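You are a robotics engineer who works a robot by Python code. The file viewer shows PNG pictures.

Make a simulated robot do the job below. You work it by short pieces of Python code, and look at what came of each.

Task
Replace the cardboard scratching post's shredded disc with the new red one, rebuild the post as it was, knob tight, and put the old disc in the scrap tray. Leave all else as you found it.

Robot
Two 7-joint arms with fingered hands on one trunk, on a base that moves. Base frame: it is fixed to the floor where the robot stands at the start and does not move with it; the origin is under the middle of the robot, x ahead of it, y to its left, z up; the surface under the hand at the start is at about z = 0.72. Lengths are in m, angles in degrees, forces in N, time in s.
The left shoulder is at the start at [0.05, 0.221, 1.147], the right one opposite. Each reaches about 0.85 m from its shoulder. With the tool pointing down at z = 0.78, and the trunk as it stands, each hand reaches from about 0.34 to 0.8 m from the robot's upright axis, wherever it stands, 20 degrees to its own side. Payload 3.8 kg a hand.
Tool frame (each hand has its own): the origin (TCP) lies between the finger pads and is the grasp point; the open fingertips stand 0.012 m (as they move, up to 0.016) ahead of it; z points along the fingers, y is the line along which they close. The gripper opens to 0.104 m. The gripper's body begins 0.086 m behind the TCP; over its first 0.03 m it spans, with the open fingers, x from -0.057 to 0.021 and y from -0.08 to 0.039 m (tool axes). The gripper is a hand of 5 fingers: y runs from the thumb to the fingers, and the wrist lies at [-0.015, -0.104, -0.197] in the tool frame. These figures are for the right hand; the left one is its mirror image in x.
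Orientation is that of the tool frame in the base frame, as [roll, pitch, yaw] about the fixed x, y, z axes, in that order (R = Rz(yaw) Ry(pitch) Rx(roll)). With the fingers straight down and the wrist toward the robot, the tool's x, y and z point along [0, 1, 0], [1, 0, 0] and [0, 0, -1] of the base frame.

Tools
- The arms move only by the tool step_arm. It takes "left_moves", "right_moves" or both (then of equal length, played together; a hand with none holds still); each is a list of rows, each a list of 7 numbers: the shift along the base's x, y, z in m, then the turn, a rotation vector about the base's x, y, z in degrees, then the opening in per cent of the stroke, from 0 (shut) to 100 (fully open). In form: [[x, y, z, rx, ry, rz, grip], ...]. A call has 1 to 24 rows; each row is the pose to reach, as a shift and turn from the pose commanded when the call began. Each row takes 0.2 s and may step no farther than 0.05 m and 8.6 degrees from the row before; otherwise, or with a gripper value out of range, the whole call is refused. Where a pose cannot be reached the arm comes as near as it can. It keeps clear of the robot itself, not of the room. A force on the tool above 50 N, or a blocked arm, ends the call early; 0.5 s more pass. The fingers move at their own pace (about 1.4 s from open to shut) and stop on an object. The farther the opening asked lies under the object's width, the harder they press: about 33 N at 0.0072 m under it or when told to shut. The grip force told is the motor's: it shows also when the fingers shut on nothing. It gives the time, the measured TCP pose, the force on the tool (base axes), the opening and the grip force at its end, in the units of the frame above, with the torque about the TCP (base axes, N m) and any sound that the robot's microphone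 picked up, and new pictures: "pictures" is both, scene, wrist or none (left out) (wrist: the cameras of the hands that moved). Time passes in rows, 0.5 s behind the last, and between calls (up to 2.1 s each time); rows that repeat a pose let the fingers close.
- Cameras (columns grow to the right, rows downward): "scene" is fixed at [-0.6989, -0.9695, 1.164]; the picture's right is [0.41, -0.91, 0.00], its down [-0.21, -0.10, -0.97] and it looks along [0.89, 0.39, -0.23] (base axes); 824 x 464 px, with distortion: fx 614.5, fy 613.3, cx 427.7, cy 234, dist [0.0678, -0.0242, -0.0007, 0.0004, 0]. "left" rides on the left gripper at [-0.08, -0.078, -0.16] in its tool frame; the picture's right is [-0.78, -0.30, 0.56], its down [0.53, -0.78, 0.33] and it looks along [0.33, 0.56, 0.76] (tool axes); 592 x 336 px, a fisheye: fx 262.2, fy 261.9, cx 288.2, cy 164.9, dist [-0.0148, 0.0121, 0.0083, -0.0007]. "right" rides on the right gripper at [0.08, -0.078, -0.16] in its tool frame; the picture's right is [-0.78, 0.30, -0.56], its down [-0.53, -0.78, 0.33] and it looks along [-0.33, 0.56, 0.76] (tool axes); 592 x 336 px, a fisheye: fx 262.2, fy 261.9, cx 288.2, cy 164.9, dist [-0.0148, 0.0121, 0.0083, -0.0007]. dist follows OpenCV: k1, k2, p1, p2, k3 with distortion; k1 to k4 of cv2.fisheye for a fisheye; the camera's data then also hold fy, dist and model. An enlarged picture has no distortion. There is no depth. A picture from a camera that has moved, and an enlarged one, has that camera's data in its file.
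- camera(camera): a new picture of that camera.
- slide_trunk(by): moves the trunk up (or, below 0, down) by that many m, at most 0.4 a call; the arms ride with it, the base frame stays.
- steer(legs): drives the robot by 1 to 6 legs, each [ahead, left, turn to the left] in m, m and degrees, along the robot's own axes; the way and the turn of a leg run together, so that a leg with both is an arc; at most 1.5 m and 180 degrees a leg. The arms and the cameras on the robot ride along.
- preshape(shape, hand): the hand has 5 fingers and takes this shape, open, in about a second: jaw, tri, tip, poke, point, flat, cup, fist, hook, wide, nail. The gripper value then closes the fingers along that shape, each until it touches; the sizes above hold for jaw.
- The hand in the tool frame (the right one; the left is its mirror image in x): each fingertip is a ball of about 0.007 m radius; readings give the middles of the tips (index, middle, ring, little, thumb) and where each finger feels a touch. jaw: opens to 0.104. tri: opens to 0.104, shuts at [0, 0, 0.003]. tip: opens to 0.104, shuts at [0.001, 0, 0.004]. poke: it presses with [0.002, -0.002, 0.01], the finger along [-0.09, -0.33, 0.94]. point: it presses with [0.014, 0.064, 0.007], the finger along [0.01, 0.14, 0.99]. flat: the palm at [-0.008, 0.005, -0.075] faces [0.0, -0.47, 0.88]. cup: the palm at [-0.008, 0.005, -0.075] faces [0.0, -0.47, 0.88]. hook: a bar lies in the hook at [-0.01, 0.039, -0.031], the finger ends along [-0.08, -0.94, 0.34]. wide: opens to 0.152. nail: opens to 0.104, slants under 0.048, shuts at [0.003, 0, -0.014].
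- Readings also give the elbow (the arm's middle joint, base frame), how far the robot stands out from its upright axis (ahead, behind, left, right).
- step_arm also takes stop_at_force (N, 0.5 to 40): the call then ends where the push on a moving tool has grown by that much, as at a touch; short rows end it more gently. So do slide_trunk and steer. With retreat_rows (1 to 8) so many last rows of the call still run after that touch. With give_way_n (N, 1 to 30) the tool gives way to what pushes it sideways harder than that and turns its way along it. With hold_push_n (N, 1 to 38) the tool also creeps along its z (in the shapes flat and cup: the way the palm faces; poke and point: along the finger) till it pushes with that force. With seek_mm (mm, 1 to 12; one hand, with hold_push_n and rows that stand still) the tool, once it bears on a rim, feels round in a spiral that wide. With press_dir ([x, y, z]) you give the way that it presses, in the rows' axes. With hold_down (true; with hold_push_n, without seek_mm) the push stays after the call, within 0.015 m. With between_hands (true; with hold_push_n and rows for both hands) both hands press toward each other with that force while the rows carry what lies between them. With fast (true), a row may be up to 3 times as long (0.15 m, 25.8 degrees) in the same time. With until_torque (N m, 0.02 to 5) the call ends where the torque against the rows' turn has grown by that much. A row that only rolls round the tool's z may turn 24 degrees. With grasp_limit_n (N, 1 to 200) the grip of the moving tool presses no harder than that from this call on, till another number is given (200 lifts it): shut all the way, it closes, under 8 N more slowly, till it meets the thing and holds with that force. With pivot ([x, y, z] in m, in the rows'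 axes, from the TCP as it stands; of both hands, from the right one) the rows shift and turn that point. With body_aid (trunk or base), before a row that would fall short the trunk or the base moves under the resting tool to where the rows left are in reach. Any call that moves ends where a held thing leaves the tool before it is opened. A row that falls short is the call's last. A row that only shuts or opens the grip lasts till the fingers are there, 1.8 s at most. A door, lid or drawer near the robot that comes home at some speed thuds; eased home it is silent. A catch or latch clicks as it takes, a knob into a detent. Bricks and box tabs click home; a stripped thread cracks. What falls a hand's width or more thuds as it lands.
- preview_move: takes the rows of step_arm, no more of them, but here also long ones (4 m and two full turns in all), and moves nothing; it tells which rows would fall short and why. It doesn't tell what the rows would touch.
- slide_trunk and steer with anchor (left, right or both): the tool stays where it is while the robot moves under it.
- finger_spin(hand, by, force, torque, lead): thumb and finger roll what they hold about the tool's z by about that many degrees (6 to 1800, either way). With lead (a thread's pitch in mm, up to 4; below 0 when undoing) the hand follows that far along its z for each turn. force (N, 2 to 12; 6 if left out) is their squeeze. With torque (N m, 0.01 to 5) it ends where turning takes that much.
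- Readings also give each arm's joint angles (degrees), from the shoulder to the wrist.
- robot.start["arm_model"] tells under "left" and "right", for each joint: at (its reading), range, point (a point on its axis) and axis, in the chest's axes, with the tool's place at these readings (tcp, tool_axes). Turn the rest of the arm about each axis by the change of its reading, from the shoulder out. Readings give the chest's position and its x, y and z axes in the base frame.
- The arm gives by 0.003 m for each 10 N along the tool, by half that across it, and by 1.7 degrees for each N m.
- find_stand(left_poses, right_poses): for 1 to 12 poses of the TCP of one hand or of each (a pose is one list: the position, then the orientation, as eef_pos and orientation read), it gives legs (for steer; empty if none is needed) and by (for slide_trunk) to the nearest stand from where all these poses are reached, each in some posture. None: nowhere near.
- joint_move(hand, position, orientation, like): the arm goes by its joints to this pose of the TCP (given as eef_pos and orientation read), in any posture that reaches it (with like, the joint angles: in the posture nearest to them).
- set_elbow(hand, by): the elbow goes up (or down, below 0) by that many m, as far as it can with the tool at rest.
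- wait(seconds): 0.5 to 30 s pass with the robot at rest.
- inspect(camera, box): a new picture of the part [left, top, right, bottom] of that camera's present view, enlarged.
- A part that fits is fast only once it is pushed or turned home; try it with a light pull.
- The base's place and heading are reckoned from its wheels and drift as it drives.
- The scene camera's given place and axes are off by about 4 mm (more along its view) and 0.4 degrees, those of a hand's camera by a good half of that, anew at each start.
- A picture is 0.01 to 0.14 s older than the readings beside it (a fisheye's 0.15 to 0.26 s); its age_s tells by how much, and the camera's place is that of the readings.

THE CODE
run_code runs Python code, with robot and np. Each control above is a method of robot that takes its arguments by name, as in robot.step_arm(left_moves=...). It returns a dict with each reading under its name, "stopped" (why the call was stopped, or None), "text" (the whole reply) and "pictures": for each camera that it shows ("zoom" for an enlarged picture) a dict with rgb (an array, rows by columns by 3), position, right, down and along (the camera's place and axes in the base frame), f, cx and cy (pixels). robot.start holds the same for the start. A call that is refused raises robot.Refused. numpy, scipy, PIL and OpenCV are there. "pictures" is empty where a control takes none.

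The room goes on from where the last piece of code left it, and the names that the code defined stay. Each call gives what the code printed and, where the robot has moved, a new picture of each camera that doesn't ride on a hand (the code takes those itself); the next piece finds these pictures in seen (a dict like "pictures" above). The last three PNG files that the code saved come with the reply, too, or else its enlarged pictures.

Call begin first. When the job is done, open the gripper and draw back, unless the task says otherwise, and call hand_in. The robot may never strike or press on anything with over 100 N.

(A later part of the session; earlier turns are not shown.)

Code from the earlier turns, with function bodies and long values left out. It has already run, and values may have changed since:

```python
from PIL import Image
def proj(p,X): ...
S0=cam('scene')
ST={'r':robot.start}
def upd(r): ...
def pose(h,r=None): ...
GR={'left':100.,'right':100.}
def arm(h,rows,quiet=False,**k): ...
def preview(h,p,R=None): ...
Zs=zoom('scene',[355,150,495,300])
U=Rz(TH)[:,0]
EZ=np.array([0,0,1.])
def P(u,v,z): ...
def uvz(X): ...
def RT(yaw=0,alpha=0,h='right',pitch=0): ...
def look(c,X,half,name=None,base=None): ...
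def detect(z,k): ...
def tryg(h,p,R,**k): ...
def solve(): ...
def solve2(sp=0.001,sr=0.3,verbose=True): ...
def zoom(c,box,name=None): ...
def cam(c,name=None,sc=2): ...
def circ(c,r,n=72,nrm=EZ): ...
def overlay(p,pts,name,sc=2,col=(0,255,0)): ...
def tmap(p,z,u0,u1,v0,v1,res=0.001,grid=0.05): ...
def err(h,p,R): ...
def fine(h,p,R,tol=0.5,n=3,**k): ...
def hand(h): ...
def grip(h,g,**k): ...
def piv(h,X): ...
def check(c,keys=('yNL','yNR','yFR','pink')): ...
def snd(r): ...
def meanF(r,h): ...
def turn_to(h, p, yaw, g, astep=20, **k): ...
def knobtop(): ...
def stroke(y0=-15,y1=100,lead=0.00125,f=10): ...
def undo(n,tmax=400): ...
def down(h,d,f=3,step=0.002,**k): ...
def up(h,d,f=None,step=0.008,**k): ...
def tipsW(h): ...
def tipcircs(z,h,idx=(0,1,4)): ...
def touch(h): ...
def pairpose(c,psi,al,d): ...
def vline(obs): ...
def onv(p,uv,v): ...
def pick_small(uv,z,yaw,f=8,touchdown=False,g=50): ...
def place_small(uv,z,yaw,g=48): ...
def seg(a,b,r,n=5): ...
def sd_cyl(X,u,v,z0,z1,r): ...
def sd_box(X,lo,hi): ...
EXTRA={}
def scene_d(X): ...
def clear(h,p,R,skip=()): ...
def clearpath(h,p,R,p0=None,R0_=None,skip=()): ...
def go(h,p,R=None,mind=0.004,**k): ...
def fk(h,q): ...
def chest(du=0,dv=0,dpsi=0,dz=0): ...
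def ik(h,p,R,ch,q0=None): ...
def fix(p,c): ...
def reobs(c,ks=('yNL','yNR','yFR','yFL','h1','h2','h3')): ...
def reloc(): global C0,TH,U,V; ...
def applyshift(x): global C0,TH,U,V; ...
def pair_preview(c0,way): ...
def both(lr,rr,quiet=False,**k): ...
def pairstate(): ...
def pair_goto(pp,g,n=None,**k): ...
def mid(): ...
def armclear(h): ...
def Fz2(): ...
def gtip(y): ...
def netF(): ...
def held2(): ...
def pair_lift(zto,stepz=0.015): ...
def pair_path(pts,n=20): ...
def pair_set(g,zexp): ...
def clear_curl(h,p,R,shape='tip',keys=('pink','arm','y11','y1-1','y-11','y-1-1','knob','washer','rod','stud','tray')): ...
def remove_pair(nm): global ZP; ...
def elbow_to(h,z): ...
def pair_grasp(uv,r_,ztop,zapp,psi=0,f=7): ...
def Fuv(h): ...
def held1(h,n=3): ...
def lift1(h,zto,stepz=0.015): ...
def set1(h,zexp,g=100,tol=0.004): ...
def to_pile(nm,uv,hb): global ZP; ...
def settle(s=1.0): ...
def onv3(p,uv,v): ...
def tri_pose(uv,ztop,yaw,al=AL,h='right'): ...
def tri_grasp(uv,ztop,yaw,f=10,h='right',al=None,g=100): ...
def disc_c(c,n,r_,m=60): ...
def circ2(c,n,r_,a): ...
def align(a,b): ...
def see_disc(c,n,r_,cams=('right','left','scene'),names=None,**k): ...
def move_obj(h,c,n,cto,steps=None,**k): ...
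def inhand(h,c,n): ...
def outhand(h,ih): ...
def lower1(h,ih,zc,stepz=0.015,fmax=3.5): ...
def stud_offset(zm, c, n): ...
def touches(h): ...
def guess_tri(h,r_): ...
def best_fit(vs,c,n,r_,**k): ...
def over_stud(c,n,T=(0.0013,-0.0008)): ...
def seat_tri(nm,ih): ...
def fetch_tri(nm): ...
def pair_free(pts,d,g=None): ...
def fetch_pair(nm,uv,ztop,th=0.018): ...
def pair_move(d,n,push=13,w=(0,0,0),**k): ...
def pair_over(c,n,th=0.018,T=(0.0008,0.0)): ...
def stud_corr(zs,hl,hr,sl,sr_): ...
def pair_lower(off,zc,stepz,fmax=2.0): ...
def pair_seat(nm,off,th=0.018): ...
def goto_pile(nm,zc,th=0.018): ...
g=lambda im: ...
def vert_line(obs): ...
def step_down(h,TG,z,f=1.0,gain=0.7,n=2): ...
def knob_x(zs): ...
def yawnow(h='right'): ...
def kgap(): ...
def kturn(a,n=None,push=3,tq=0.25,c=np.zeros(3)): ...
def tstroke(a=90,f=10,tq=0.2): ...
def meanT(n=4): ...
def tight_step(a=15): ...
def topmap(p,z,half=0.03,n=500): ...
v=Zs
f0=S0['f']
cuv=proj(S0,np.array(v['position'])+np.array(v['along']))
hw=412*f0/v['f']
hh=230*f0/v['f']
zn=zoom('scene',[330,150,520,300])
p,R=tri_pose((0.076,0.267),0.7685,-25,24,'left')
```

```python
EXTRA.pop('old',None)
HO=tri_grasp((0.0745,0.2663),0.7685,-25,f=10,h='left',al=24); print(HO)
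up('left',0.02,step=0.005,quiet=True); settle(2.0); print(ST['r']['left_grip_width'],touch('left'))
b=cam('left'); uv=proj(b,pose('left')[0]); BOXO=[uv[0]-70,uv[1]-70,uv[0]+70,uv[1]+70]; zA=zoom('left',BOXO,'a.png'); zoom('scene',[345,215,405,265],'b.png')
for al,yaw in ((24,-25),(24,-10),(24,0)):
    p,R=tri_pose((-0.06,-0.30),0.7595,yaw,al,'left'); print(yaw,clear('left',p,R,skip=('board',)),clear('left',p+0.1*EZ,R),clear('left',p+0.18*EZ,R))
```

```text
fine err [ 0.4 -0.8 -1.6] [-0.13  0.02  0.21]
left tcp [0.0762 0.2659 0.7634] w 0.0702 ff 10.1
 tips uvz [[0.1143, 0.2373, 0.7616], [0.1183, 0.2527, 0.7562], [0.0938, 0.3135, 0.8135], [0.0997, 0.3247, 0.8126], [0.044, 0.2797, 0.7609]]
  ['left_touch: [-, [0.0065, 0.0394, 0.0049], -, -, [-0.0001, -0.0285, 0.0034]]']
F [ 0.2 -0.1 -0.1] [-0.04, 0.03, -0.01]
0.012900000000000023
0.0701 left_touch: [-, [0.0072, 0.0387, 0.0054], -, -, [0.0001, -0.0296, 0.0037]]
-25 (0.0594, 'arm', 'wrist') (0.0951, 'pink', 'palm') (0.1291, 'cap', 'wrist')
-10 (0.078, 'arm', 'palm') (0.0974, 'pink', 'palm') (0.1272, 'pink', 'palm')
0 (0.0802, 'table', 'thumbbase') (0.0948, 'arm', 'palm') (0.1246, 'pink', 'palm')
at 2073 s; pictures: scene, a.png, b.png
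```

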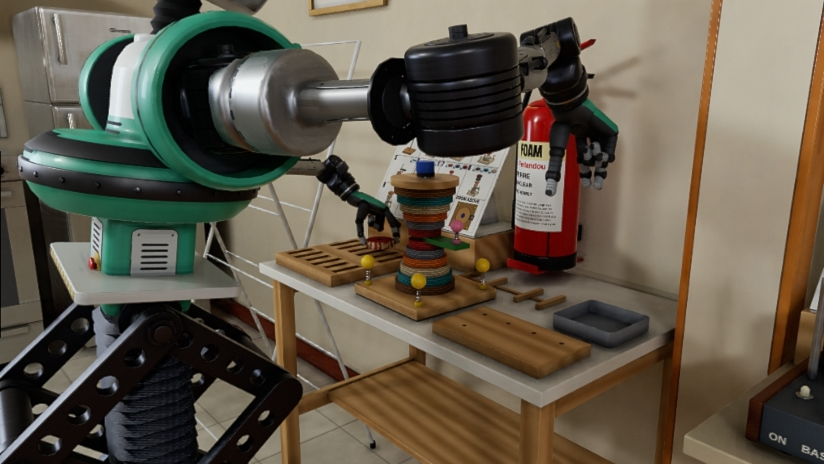

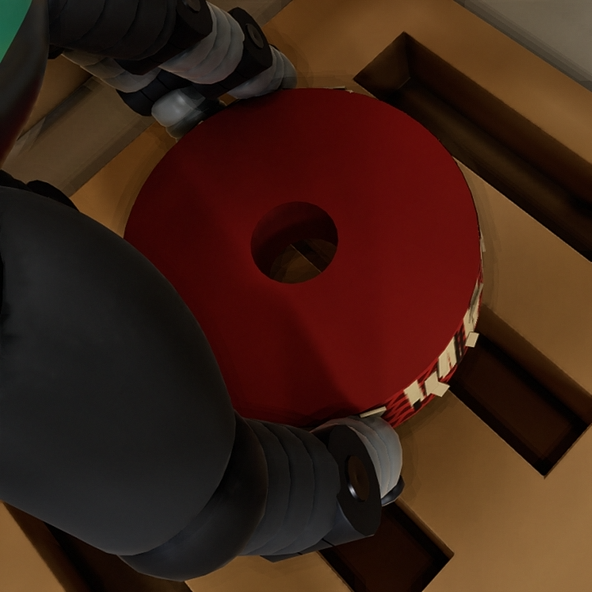

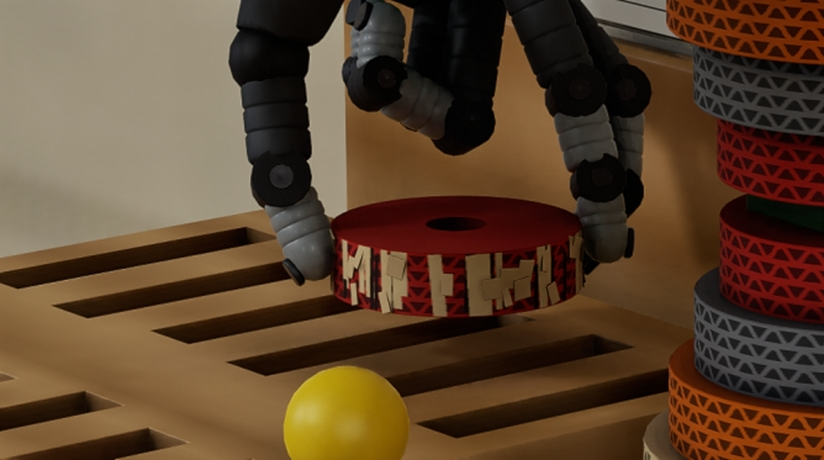

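```python
c,n,vs=see_disc(P(0.081,0.266,0.7795),EZ,0.035,cams=('left','scene'),names='a.png')
print(inhand('left',c,n)); 
down('left',0.008,f=3,quiet=True)
at=set1('left',0.7634); print(at); settle(0.8)
c,n,vs=see_disc(P(0.081,0.266,0.7595),EZ,0.035,cams=('left','scene'),names='b.png',fixn=True)
```

```text
disc [0.08  0.262 0.779] tilt u,v [0.27 0.43] pts 247 inl 178
(array([-0.001 ,  0.0048,  0.004 ]), array([-0.3987, -0.0006, -0.9171]))
left t 2081.6 stop: stopped in row 11 (left hand): the force on the tool changed by as much as was asked; the commanded pose now lies on the row's line, as far along as the tool got p [0.6484, -0.2225, 0.7625] o [179.9, 24.0, 40.4] F [0.6, 0.7, 1.9] T [-0.02, -0.05, 0.02] w 0.0701 ff 10.2
    left_touch: [-, [0.0076, 0.0378, 0.0052], -, -, [-0.0001, -0.0289, 0.0035]] | left joints allow a turn about the tool's z of: [0.0, -110.0] | stopped in row 11 (left hand): the force on the tool changed by as much as was asked; the commanded pose now lies on the row's line, as far along as the tool got
touch z 0.7632 expected 0.7634 [0.3 0.  1.5] left_touch: [[-0.0091, 0.04, 0.0002], [0.0076, 0.0384, 0.0052], -, -, [0.0001, -0.0287, 0.0022]]
[0.0767 0.2693 0.7632]
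disc [0.0776 0.2637 0.7588] tilt u,v [0. 0.] pts 229 inl 175
at 2092 s; pictures: scene, a.png, b.png
```

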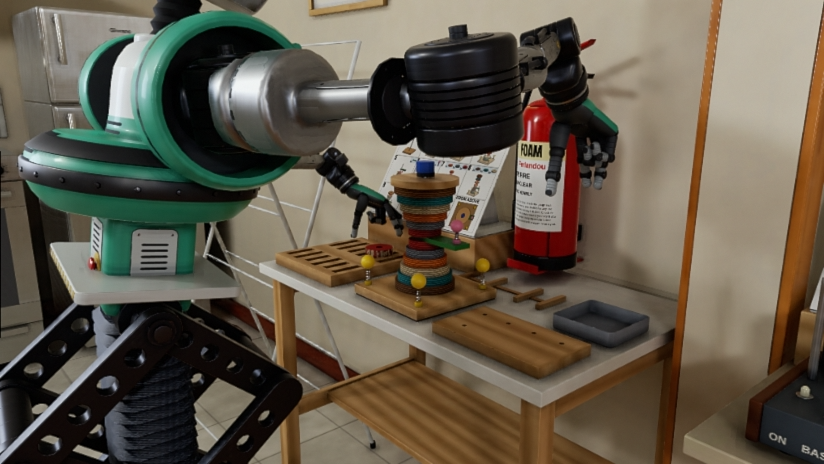

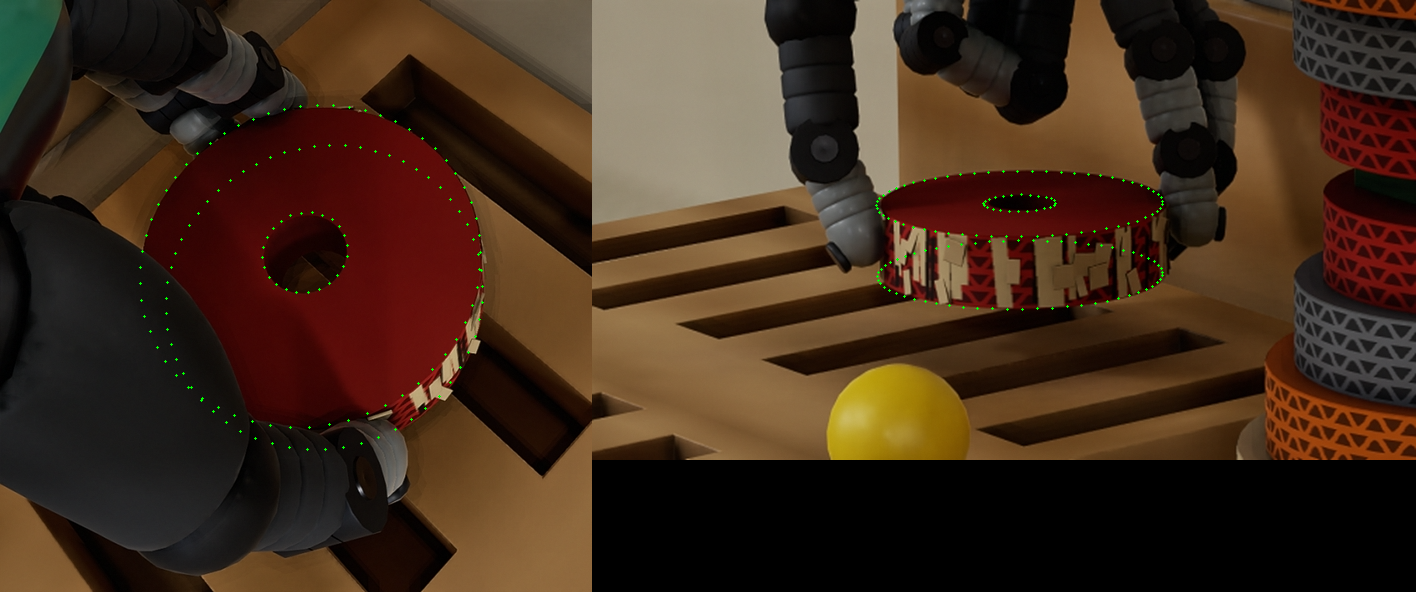

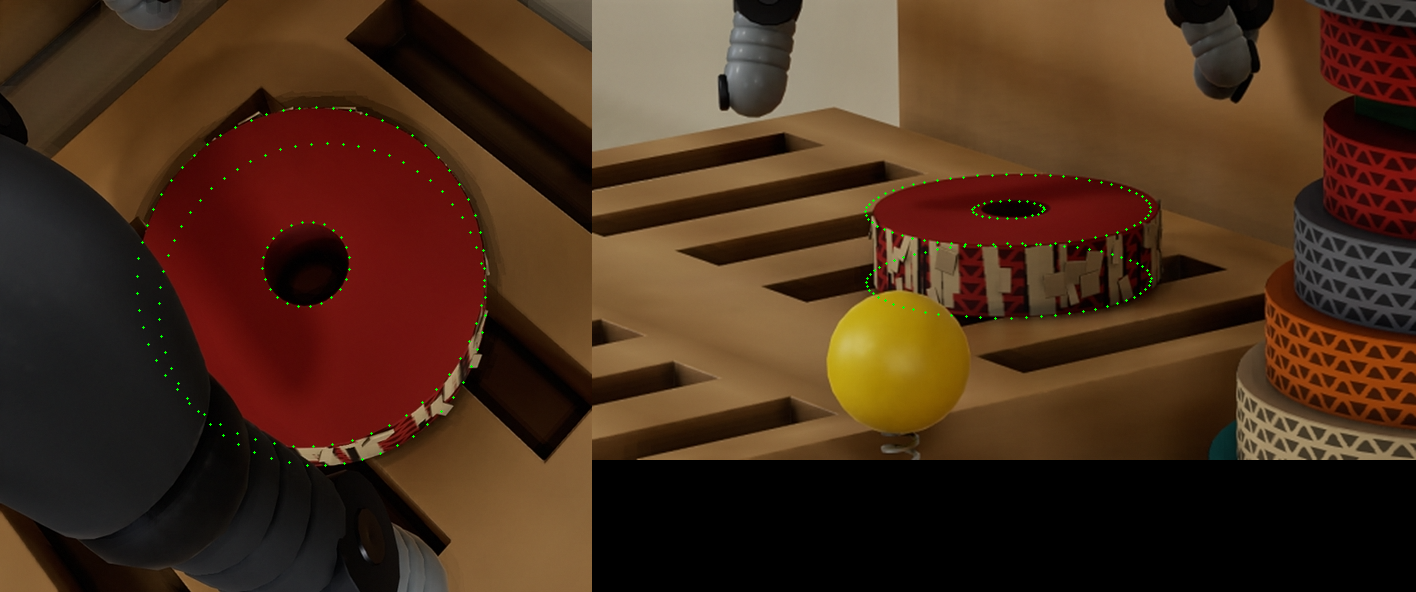

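```python
yh=RT(-25,24,'left')[:,1]; cc=uvz(P(0.0785,0.2632,0.76)-0.003*yh)
HO=tri_grasp(cc[:2],0.7685,-25,f=13,h='left',al=24); print(HO)
up('left',0.02,step=0.005,quiet=True)
for i in range(3): settle(1.5); print(ST['r']['left_grip_width'],touch('left'))
zA=zoom('left',BOXO,'a.png')
```

```text
fine err [-0.  -0.1 -1.6] [ 0.07  0.06 -0.17]
left tcp [0.0778 0.2666 0.7642] w 0.0705 ff 13.4
 tips uvz [[0.1147, 0.2386, 0.7631], [0.12, 0.2549, 0.7564], [0.0936, 0.314, 0.8137], [0.0987, 0.3256, 0.814], [0.045, 0.2795, 0.7621]]
  ['left_touch: [[-0.0078, 0.0395, 0.0024], [0.0081, 0.038, 0.0046], -, -, [0.0007, -0.0304, 0.0023]]']
F [0.2 0.  0.8] [-0.04, -0.02, 0.01]
0.013700000000000045
0.0705 left_touch: [[-0.0086, 0.0399, 0.0018], [0.0079, 0.0377, 0.0041], -, -, [0.0002, -0.0303, 0.0036]]
0.0705 left_touch: [[-0.0076, 0.0402, 0.002], [0.0083, 0.0381, 0.0041], -, -, [0.0006, -0.0298, 0.0031]]
0.0705 left_touch: [[-0.008, 0.0408, 0.0022], [0.0085, 0.0383, 0.0045], -, -, [0.0001, -0.0297, 0.0035]]
at 2111 s; pictures: scene, a.png
```

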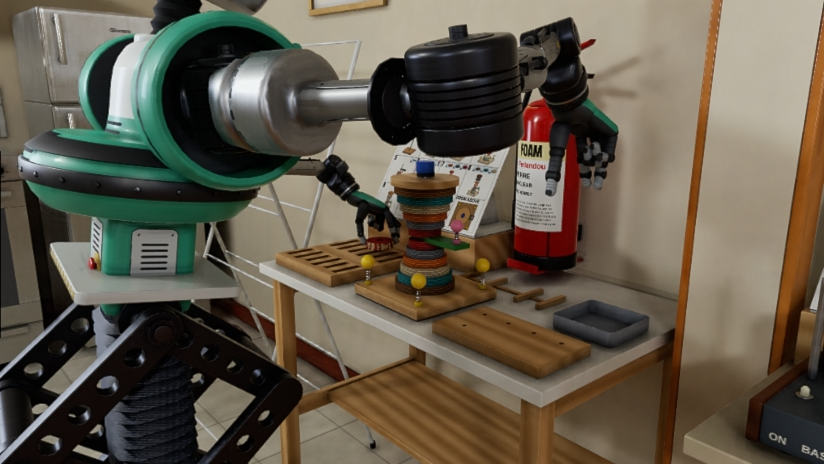

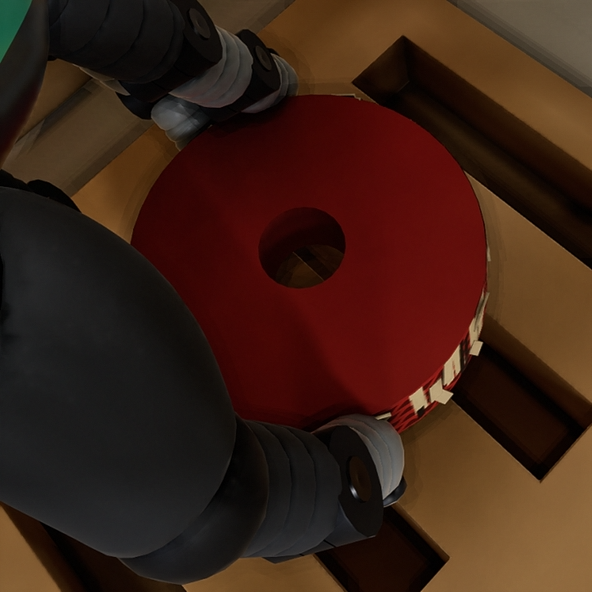

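```python
go('right',P(-0.07,-0.50,1.03),RT(0,24,'right')); print(armclear('right'),ST['r']['right_joint angles'])
def lstep(p,R):
    go('left',p,R,step=0.012,astep=3); settle(0.5); held1('left'); a=armclear('left'); print(uvz(pose('left')[0]),ST['r']['left_joint angles'],a[1],a[3],a[5],touch('left').count('[')-1)
    if a[3][0]<0.075: raise RuntimeError('forearm')
lstep(P(0.05,0.26,0.88),RT(-22,24,'left')); lstep(P(0.02,0.23,1.0),RT(-15,24,'left')); lstep(P(0.0,0.14,1.075),RT(-10,24,'left'))
for p_ in (P(-0.02,0,1.075),P(-0.05,-0.16,1.075),P(-0.06,-0.29,1.02),P(-0.06,-0.29,0.9),P(-0.06,-0.29,0.756)):
    q,mg,j,pts=ik('left',p_,RT(-10,24,'left'),chest(),ST['r']['left_joint angles']); X=np.array(seg(pts[3],pts[5],0,12))[:,:3]
    print(uvz(p_),np.round(q),round(mg),min((round(float(d.min()),3),k) for k,d in scene_d(X).items()),clear('left',p_,RT(-10,24,'left'),skip=('board',)))
```

```text
('elbow', [-0.5, -0.593, 1.15], 'forearm axis', (0.261, 'amp'), 'hand', (0.1465, 'amp', 'palm')) [98.9, 83.9, -80.9, 94.7, 108.7, -60.0, 10.2]
[0.0502 0.2592 0.8823] [50.0, 59.6, -30.8, 69.0, 97.5, -67.5, -17.8] [-0.34, 0.369, 1.041] (0.201, 'sheet') (0.0698, 'sheet', 'palm') 3
[0.0183 0.2304 0.9995] [51.1, 70.6, -26.3, 89.8, 96.3, -69.8, 6.7] [-0.371, 0.398, 1.081] (0.265, 'sheet') (0.1091, 'sheet', 'palm') 3
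[0.0009 0.1392 1.0739] [63.5, 66.4, -30.1, 103.8, 85.3, -76.0, 32.6] [-0.344, 0.386, 1.09] (0.325, 'sheet') (0.1439, 'sheet', 'palm') 3
[-0.02  -0.     1.075] [ 79.  54. -49. 112.  74. -76.  55.] 32 (0.268, 'knobtop') (0.1136, 'knobtop', 'thumbbase')
[-0.05  -0.16   1.075] [ 92.  33. -66. 108.  64. -78.  76.] 36 (0.242, 'cap') (0.1203, 'knobtop', 'palm')
[-0.06 -0.29  1.02] [ 96.  12. -80.  93.  56. -71.  87.] 35 (0.205, 'cap') (0.1628, 'cap', 'palm')
[-0.06 -0.29  0.9 ] [ 67.   9. -68.  92.  31. -72.  78.] 32 (0.132, 'cap') (0.1019, 'pink', 'palm')
[-0.06  -0.29   0.756] [ 53.   7. -71.  80.  18. -56.  76.] 30 (0.139, 'cap') (0.0706, 'arm', 'palm')
at 2124 s; pictures: scene
```

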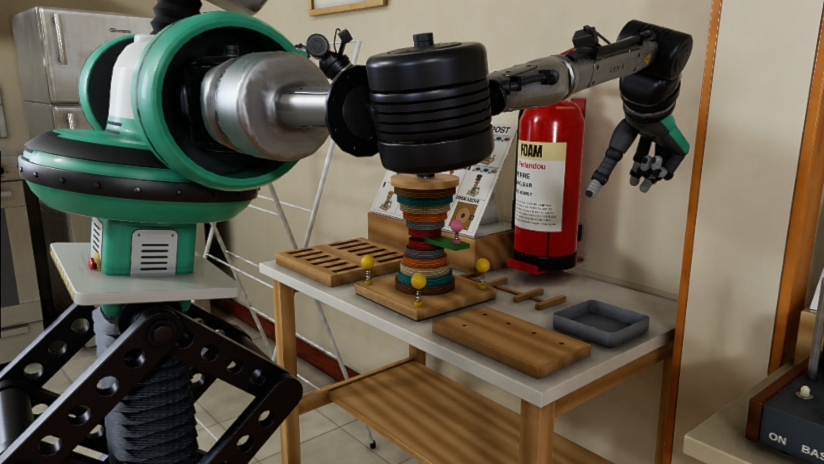

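```python
RL=RT(-10,24,'left')
for p_ in (P(-0.02,0,1.075),P(-0.05,-0.16,1.075),P(-0.055,-0.29,1.03),P(-0.055,-0.295,0.95),P(-0.055,-0.295,0.87),P(-0.055,-0.295,0.80),P(-0.055,-0.295,0.766)):
    lstep(p_,RL)
at=set1('left',0.7415+HO); print(at); settle(0.8)
c,n,vs=see_disc(P(-0.05,-0.298,0.7505),EZ,0.035,cams=('left','scene'),names='a.png',fixn=True); OLD=uvz(c)
```

```text
[-0.0214  0.0011  1.0756] [71.1, 50.1, -39.1, 112.4, 69.8, -81.7, 53.2] [-0.281, 0.33, 1.072] (0.268, 'cap') (0.1148, 'knobtop', 'thumbbase') 3
[-0.0496 -0.1597  1.0755] [80.8, 26.6, -53.0, 107.9, 55.7, -87.1, 70.4] [-0.216, 0.222, 1.081] (0.219, 'cap') (0.1209, 'knobtop', 'palm') 3
[-0.0531 -0.2902  1.0297] [82.2, 6.6, -63.1, 91.6, 44.5, -81.8, 76.8] [-0.205, 0.119, 1.076] (0.174, 'cap') (0.1678, 'cap', 'palm') 3
[-0.0563 -0.2964  0.9483] [75.3, 7.8, -69.2, 91.8, 37.4, -75.1, 79.7] [-0.216, 0.125, 1.039] (0.146, 'cap') (0.134, 'pink', 'palm') 3
[-0.054  -0.294   0.8707] [68.9, 9.4, -74.0, 89.3, 31.4, -66.2, 80.7] [-0.23, 0.133, 1.008] (0.123, 'cap') (0.0951, 'pink', 'palm') 3
[-0.0557 -0.2947  0.8005] [63.7, 8.8, -77.9, 83.6, 26.3, -58.1, 82.3] [-0.245, 0.131, 0.983] (0.121, 'cap') (0.0746, 'arm', 'palm') 3
[-0.0557 -0.2944  0.7661] [61.1, 7.4, -79.0, 79.3, 23.4, -55.1, 82.8] [-0.253, 0.125, 0.971] (0.127, 'cap') (0.0702, 'board', 'thumbbase') 3
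left t 2150.3 stop: stopped in row 9 (left hand): the force on the tool changed by as much as was asked; the commanded pose now lies on the row's line, as far along as the tool got p [0.2964, -0.6803, 0.7568] o [-179.7, 23.7, 56.0] F [-0.2, -0.1, 1.0] T [-0.04, -0.06, -0.01] w 0.0705 ff 12.7
    left_touch: [[-0.0085, 0.0403, 0.0021], [0.0079, 0.0379, 0.0039], -, -, [-0.0003, -0.0282, 0.0027]] | left joints allow a turn about the tool's z of: [40.0, -70.0] | stopped in row 9 (left hand): the force on the tool changed by as much as was asked; the commanded pose now lies on the row's line, as far along as the tool got
touch z 0.7568 expected 0.7552000000000001 [-0.5  0.   1.1] left_touch: [[-0.0082, 0.0398, 0.0014], [0.0078, 0.0384, 0.004], -, -, [0.0001, -0.0284, 0.0027]]
[-0.0559 -0.293   0.7568]
disc [-0.0523 -0.2994  0.7509] tilt u,v [0. 0.] pts 254 inl 172
at 2160 s; pictures: scene, a.png
```

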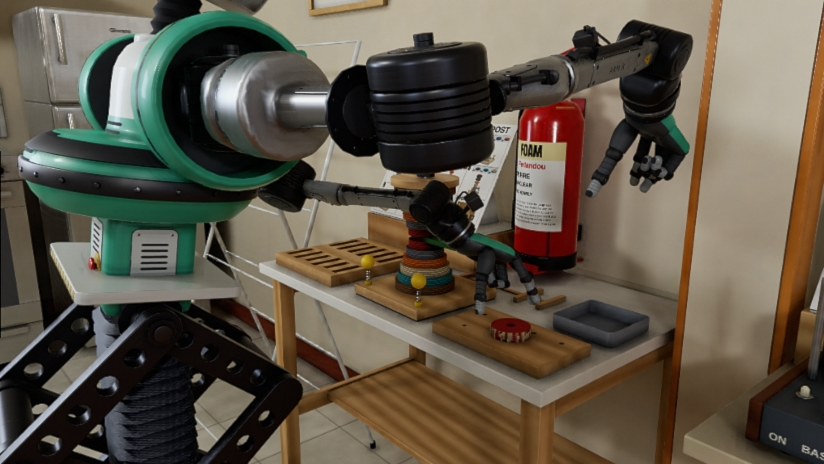

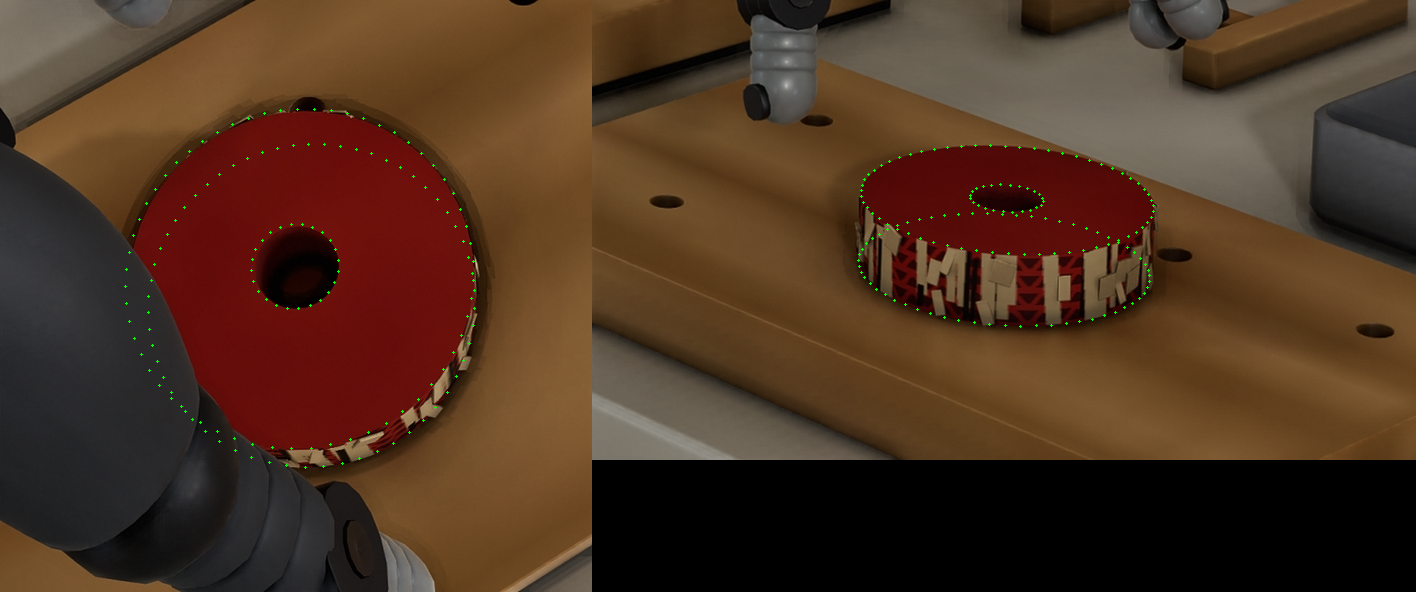

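```python
def lfree(p,R):
    go('left',p,R,step=0.02,astep=4); a=armclear('left'); print(uvz(pose('left')[0]),ST['r']['left_joint angles'],a[3],a[5])
    if a[3][0]<0.075: raise RuntimeError('forearm')
for p_ in (P(-0.055,-0.295,0.87),P(-0.055,-0.295,0.95),P(-0.055,-0.29,1.04),P(-0.05,-0.16,1.09),P(-0.03,0,1.09),P(-0.03,0.15,1.08)): lfree(p_,RL)
lfree(P(-0.06,0.24,1.05),RT(-20,18,'left',5))
go('right',P(-0.02,-0.40,1.0),RT(0,10,'right')); go('right',P(0.08,-0.36,0.90),RT(0,0,'right')); settle(0.8); print(armclear('right'),ST['r']['right_joint angles'])
b=cam('right','a.png'); Image.fromarray(tmap(b,0.752,-0.02,0.26,-0.5,-0.2,0.0005)).save('b.png'); zt=zoom('scene',[545,285,665,360],'c.png')
```

```text
[-0.0543 -0.2937  0.8697] [67.4, 9.1, -72.7, 89.4, 30.0, -67.1, 80.2] (0.124, 'cap') (0.0948, 'pink', 'palm')
[-0.0538 -0.2957  0.9478] [74.2, 7.6, -67.8, 91.5, 36.8, -74.8, 78.0] (0.144, 'cap') (0.1329, 'pink', 'palm')
[-0.0552 -0.2905  1.0407] [82.1, 5.5, -61.3, 91.3, 44.0, -83.5, 76.0] (0.176, 'cap') (0.1747, 'cap', 'palm')
[-0.0501 -0.1591  1.0899] [81.5, 25.3, -50.8, 107.2, 56.3, -89.1, 69.8] (0.222, 'cap') (0.1327, 'knobtop', 'palm')
[-0.0307  0.0005  1.0901] [71.8, 49.1, -36.8, 113.4, 70.3, -85.3, 54.3] (0.281, 'cap') (0.1288, 'knobtop', 'palm')
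[-0.03    0.1505  1.0815] [56.4, 70.4, -21.7, 109.1, 88.1, -77.7, 33.4] (0.346, 'cap') (0.1749, 'sheet', 'palm')
[-0.0616  0.2385  1.0494] [42.4, 103.3, -28.4, 109.4, 121.9, -50.5, -1.2] (0.369, 'sheet') (0.1972, 'sheet', 'palm')
('elbow', [-0.326, -0.51, 1.126], 'forearm axis', (0.247, 'wall'), 'hand', (0.1009, 'wall', 'palm')) [93.3, 45.4, -91.3, 80.4, 65.8, -53.5, 37.6]
at 2181 s; pictures: scene, a.png, b.png, c.png
```

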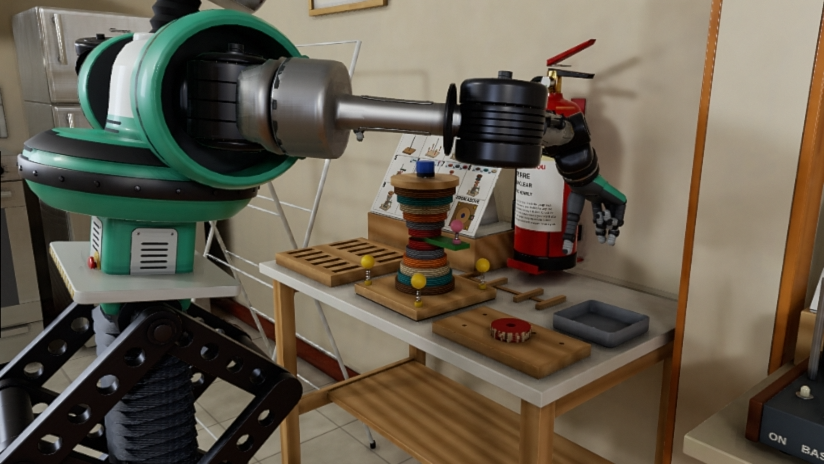

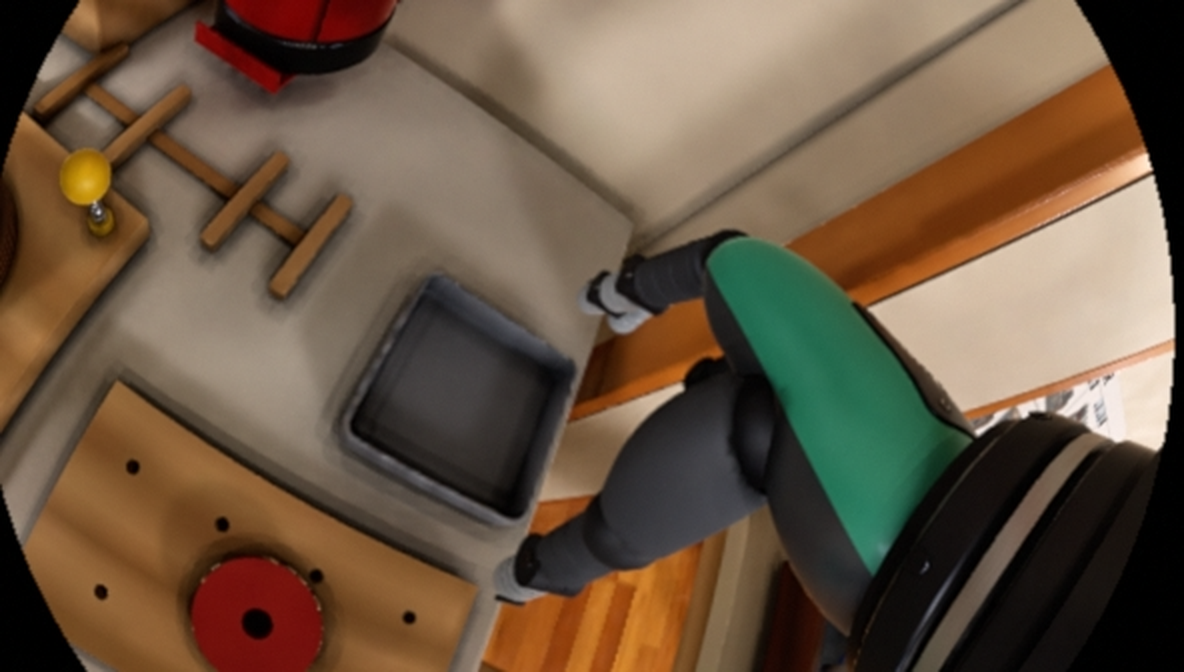

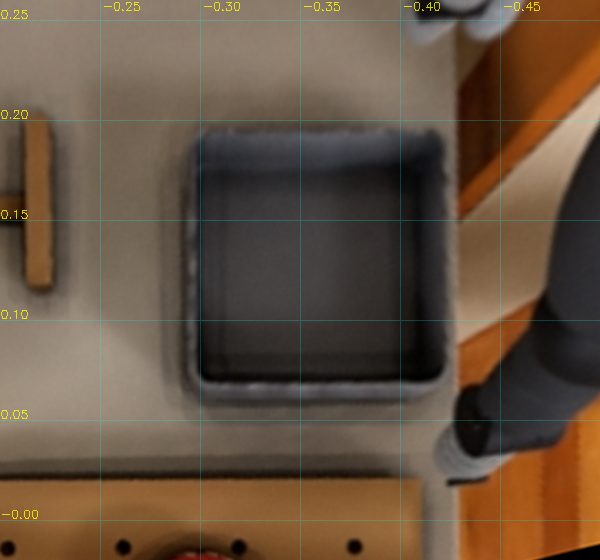

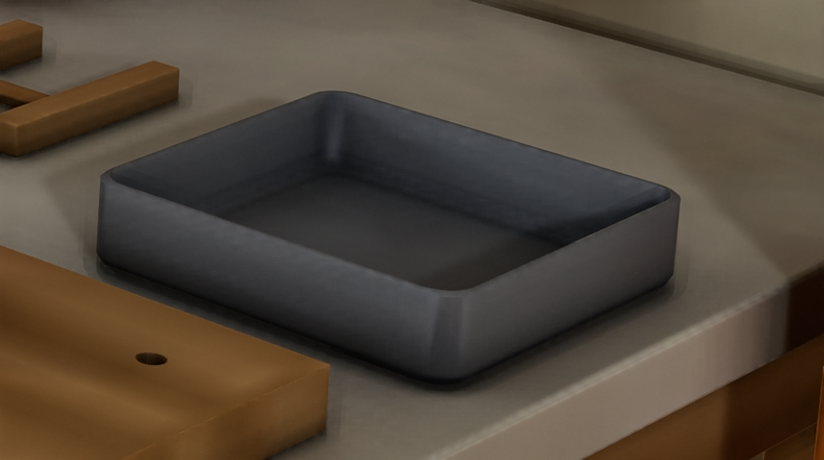

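```python
TRAY=(0.1305,-0.359)
for yaw in (45,-45):
    R=RT(yaw); print(yaw,clear('right',P(*TRAY,0.737),R),clear('right',P(*TRAY,0.737),R,skip=('tray','table')),clear('right',P(OLD[0],OLD[1],0.756),R,skip=('board','table')), ik('right',P(*TRAY,0.737),R,chest(),ST['r']['right_joint angles'])[1:3])
R=RT(45); yh=R[:,1]
go('right',P(OLD[0],OLD[1],0.88),RT(25)); go('right',P(OLD[0],OLD[1],0.80),R,g=90); settle(0.8)
c,n,vs=see_disc(P(OLD[0],OLD[1],0.7505),EZ,0.035,cams=('right','scene'),names='a.png',fixn=True); print(ST['r']['right_joint angles'],armclear('right'))
```

```text
45 (0.035, 'tray', 'thumbbase') (0.0719, 'wall', 'palm') (0.0952, 'tray', 'palm') (np.float64(-20.733896240000806), 4)
-45 (0.035, 'tray', 'thumbbase') (0.0798, 'board', 'thumbbase') (0.0554, 'pink', 'camera') (np.float64(25.75717716972934), 4)
disc [-0.0511 -0.2988  0.7504] tilt u,v [0. 0.] pts 270 inl 216
[83.1, 57.5, -95.2, 98.3, 86.8, -37.4, -12.5] ('elbow', [-0.379, -0.548, 1.097], 'forearm axis', (0.226, 'amp'), 'hand', (0.1088, 'board', 'thumbbase'))
at 2188 s; pictures: scene, a.png
```

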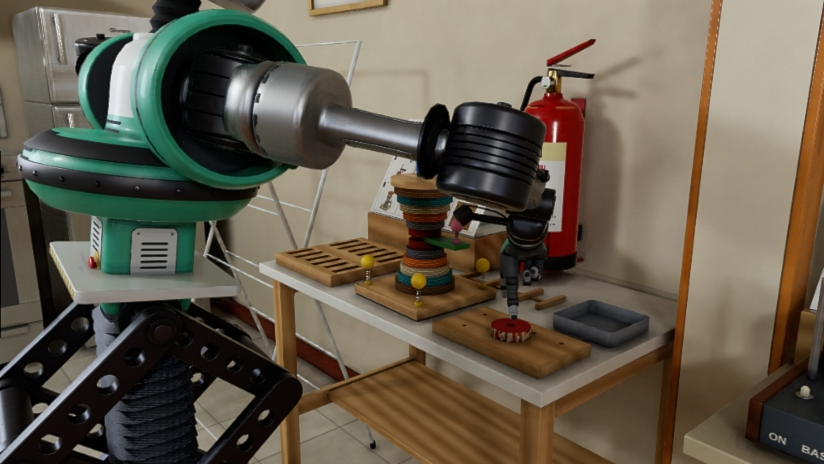

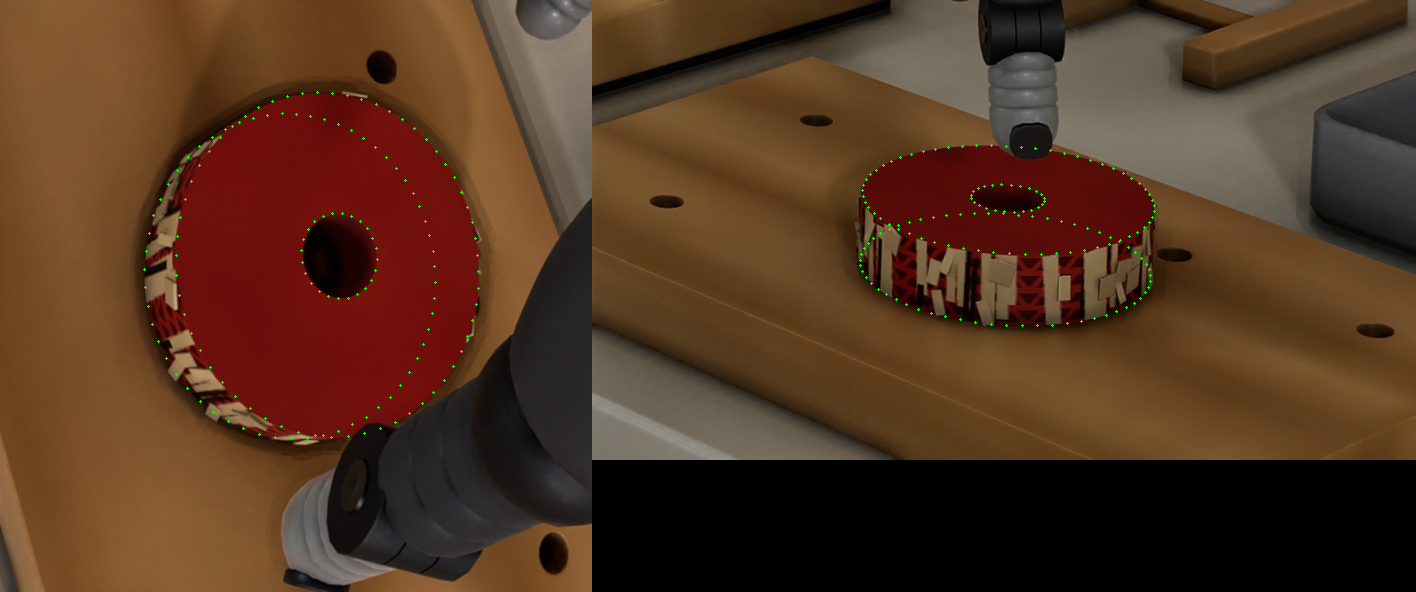

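```python
cc=uvz(c-0.003*yh)
go('right',P(cc[0],cc[1],0.78),R,g=90); settle(0.5)
r=down('right',pose('right')[0][2]-0.7555,f=3,quiet=True); settle(0.5); hand('right')
grip('right',0,grasp_limit_n=12,quiet=True); settle(1.0); hand('right'); HR=pose('right')[0][2]-0.7415
up('right',0.015,step=0.005,quiet=True)
for i in range(3): settle(1.2); print(ST['r']['right_grip_width'],touch('right'))
look('right',pose('right')[0],70,'a.png')
for yaw in (45,30,-30,-45):
    print(yaw,preview('right',P(*TRAY,0.735),RT(yaw))['text'][:220])
```

```text
right tcp [-0.0545 -0.3003  0.7547] w 0.093 ff 0.1
 tips uvz [[-0.0228, -0.2558, 0.7514], [-0.0098, -0.2685, 0.7508], [-0.0418, -0.3224, 0.8095], [-0.0347, -0.3318, 0.8164], [-0.0932, -0.3391, 0.7519]]
  []
right tcp [-0.0545 -0.3004  0.7547] w 0.0633 ff 12.4
 tips uvz [[-0.0347, -0.2673, 0.7511], [-0.0222, -0.2802, 0.7503], [-0.0399, -0.3216, 0.8194], [-0.0325, -0.3309, 0.8241], [-0.0834, -0.33, 0.7516]]
  ['right_touch: [[0.0071, 0.0327, 0.0049], [-0.008, 0.0327, 0.0044], -, -, [0.0013, -0.0361, 0.0035]]']
0.0633 right_touch: [[0.0076, 0.0332, 0.0041], [-0.0079, 0.0319, 0.0047], -, -, [0.0005, -0.0359, 0.0032]]
0.0637 right_touch: [[0.0079, 0.0334, 0.004], [-0.0074, 0.0329, 0.0036], -, -, [0.0001, -0.0356, 0.003]]
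0.0633 right_touch: [[0.0068, 0.0324, 0.0037], [-0.0081, 0.0318, 0.0033], -, -, [0.0005, -0.0366, 0.0034]]
45 right hand would fall short: row 4 (row 4: the arm is stretched; short by 0.03 m and 0.0 degrees; the last pose is in reach with the trunk moved by -0.15 m; with body_aid the robot looks for a place from which the rows a
30 right hand would fall short: row 4 (row 4: the arm is stretched; short by 0.007 m and 0.0 degrees; the last pose is in reach with the trunk moved by -0.1 m; with body_aid the robot looks for a place from which the rows a
-30 every row is in reach
right fingertips at the last pose, as now bent (base frame): [[0.468, -0.841, 0.731], [0.454, -0.852, 0.731], [0.417, -0.827, 0.8], [0.406, -0.833, 0.805], [0.415, -0.782, 0.732]]
-45 every row is in reach
right fingertips at the last pose, as now bent (base frame): [[0.461, -0.848, 0.731], [0.444, -0.854, 0.731], [0.415, -0.821, 0.8], [0.403, -0.824, 0.805], [0.425, -0.777, 0.732]]
at 2204 s; pictures: scene, a.png
```

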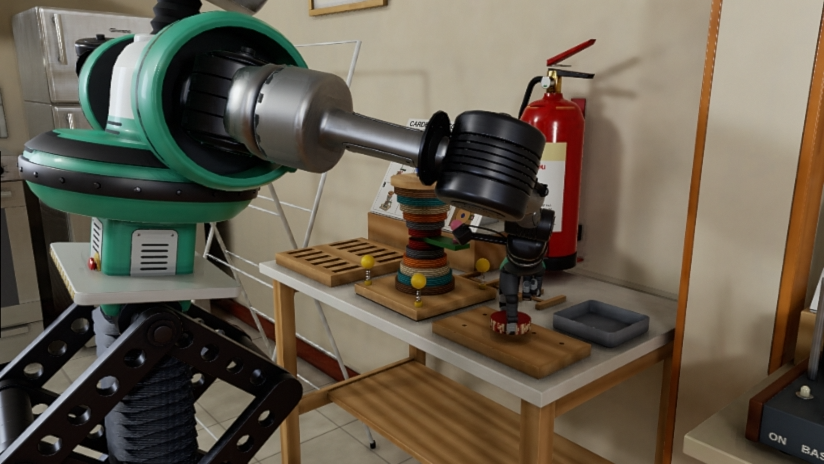

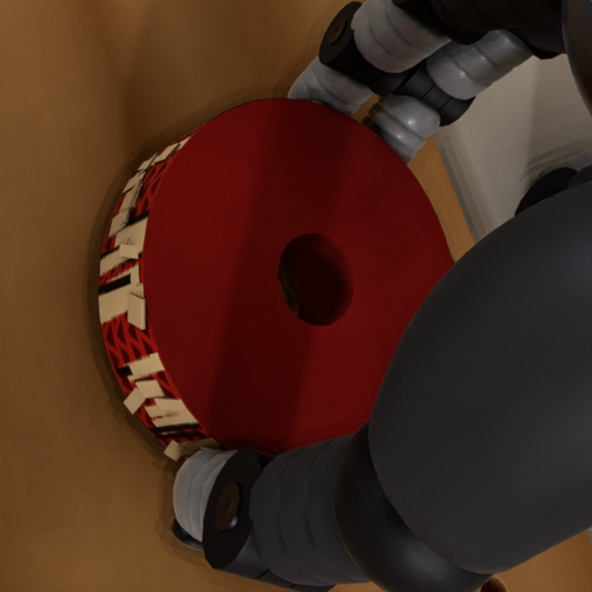

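```python
def rstep(p,R):
    go('right',p,R,step=0.012,astep=4); settle(0.5); held1('right'); a=armclear('right'); print(uvz(pose('right')[0]),ST['r']['right_joint angles'],a[3],a[5],touch('right').count('[')-1)
rstep(P(-0.04,-0.31,0.805),RT(35)); rstep(P(0.06,-0.345,0.805),RT(0)); 
RR=RT(-45); PT=P(*TRAY,0.79)+0.0012*RR[:,1]
rstep(PT,RR); settle(0.6)
b=cam('right'); zt=zoom('scene',[545,265,665,350],'a.png')
overlay(b,[np.array([P(TRAY[0]+a,TRAY[1]+b_,0.752) for a in np.linspace(-0.0615,0.0615,13) for b_ in (-0.0615,0.0615)]+[P(TRAY[0]+b_,TRAY[1]+a,0.752) for a in np.linspace(-0.0615,0.0615,13) for b_ in (-0.0615,0.0615)])],'b.png'); hand('right')
```

```text
[-0.0404 -0.3109  0.8069] [84.7, 58.5, -96.2, 99.8, 77.4, -36.8, 3.8] (0.228, 'amp') (0.1153, 'board', 'thumbbase') 3
[ 0.0601 -0.344   0.8016] [84.7, 44.2, -94.0, 81.0, 55.5, -46.0, 46.1] (0.233, 'amp') (0.1096, 'tray', 'thumbbase') 3
[ 0.1316 -0.3599  0.7917] [83.5, 16.8, -90.8, 42.8, 46.4, -65.0, 79.5] (0.203, 'pink') (0.0839, 'wall', 'palm') 3
right tcp [ 0.1316 -0.3601  0.7917] w 0.0642 ff 11.9
 tips uvz [[0.1629, -0.3807, 0.7872], [0.1515, -0.3926, 0.7872], [0.1115, -0.3743, 0.8577], [0.1012, -0.382, 0.8612], [0.103, -0.3307, 0.7888]]
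  ['right_touch: [[0.0068, 0.0333, 0.0044], [-0.0079, 0.0321, 0.0042], -, -, [0.0, -0.0362, 0.0031]]']
at 2216 s; pictures: scene, a.png, b.png
```

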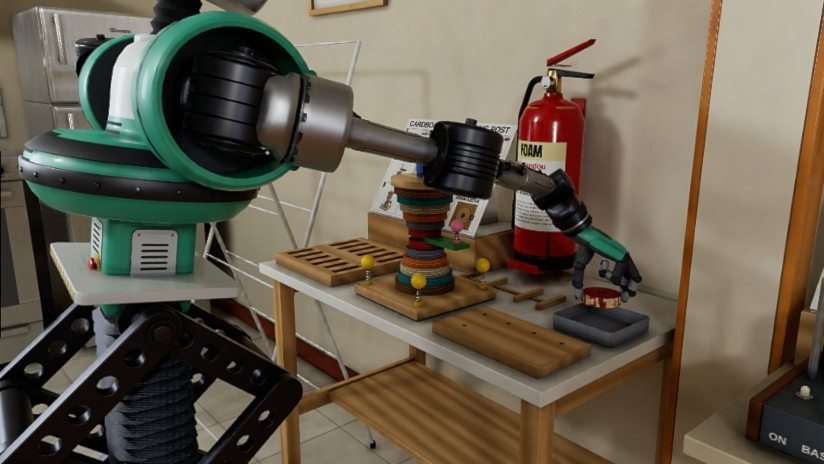

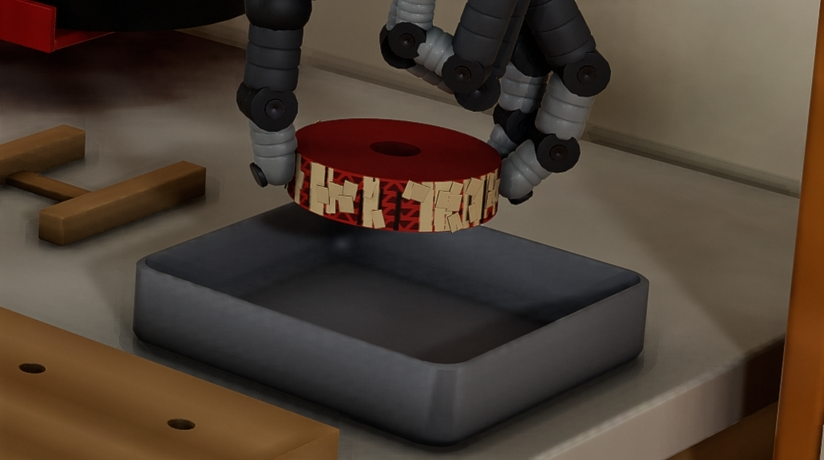

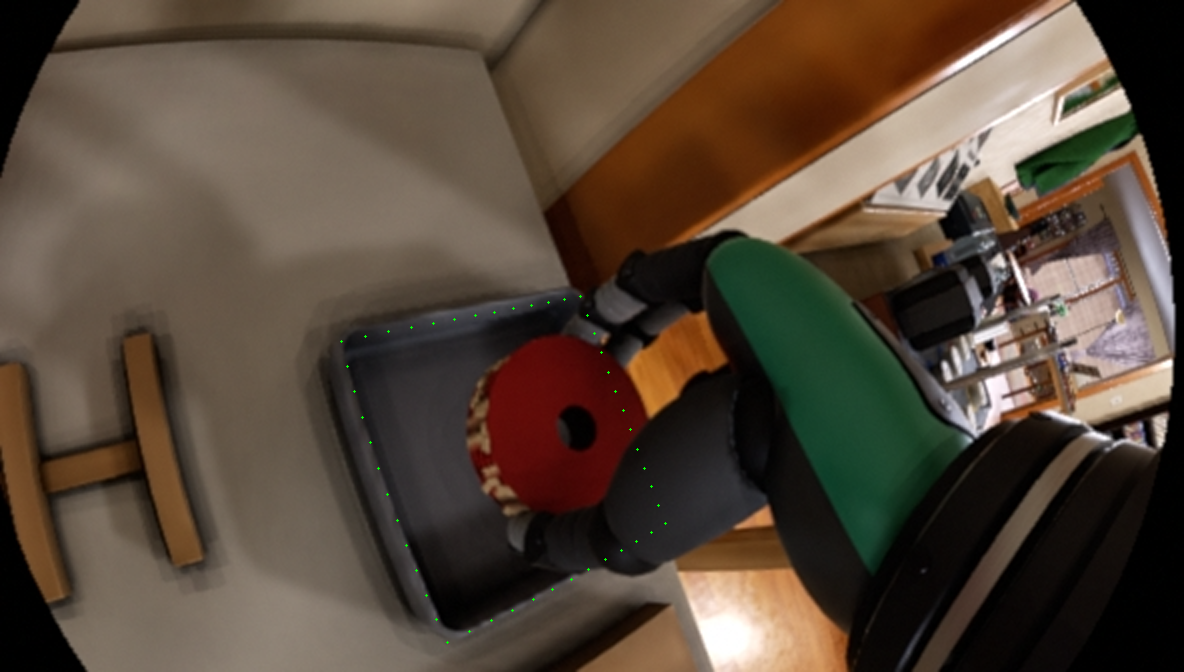

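```python
d=-0.003*RR[:,1]
r=arm('right',[list(d*min(1,(i+1)/3)-EZ*0.004*(i+1))+[0,0,0,0] for i in range(11)],stop_at_force=3,quiet=True); settle(0.5); print(uvz(pose('right')[0]),Fuv('right'),touch('right'))
if not r['stopped']:
    r=down('right',0.018,f=2.5,step=0.0015,quiet=True); settle(0.5); print(uvz(pose('right')[0]),Fuv('right'),touch('right'))
zt=zoom('scene',[545,265,665,350],'a.png')
if r['stopped'] and pose('right')[0][2]<0.7425:
    grip('right',74,quiet=True); settle(0.6); print(ST['r']['right_grip_width'],touch('right'),Fuv('right'))
    r=up('right',0.06,f=3,step=0.005,quiet=True); settle(0.6); zoom('scene',[545,265,665,350],'b.png'); cam('right','c.png')
```

```text
[ 0.1293 -0.3575  0.748 ] [ 0.1704 -0.2301  0.43  ] right_touch: [[0.0071, 0.0327, 0.0038], [-0.007, 0.0324, 0.0038], -, -, [-0.0005, -0.0361, 0.0031]]
right t 2224.0 stop: stopped in row 8 (right hand): the force on the tool changed by as much as was asked; the commanded pose now lies on the row's line, as far along as the tool got p [0.4395, -0.8151, 0.7386] o [180.0, 0.1, 20.1] F [-0.1, 0.7, 1.0] T [-0.01, -0.05, -0.02] w 0.064 ff 11.9
    right_touch: [[0.0069, 0.0319, 0.0036], [-0.0074, 0.0334, 0.0044], -, -, [-0.0001, -0.0363, 0.0029]] | right joints allow a turn about the tool's z of: [0.0, -50.0] | stopped in row 8 (right hand): the force on the tool changed by as much as was asked; the commanded pose now lies on the row's line, as far along as the tool got
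[ 0.1298 -0.3582  0.7386] [-0.2267  0.2815  1.53  ] right_touch: [[0.0069, 0.0329, 0.0042], [-0.0077, 0.0332, 0.0041], -, -, [-0.0006, -0.0361, 0.0032]]
0.0774 None [-0.0091  0.1167  0.15  ]
at 2232 s; pictures: scene, a.png, b.png, c.png
```

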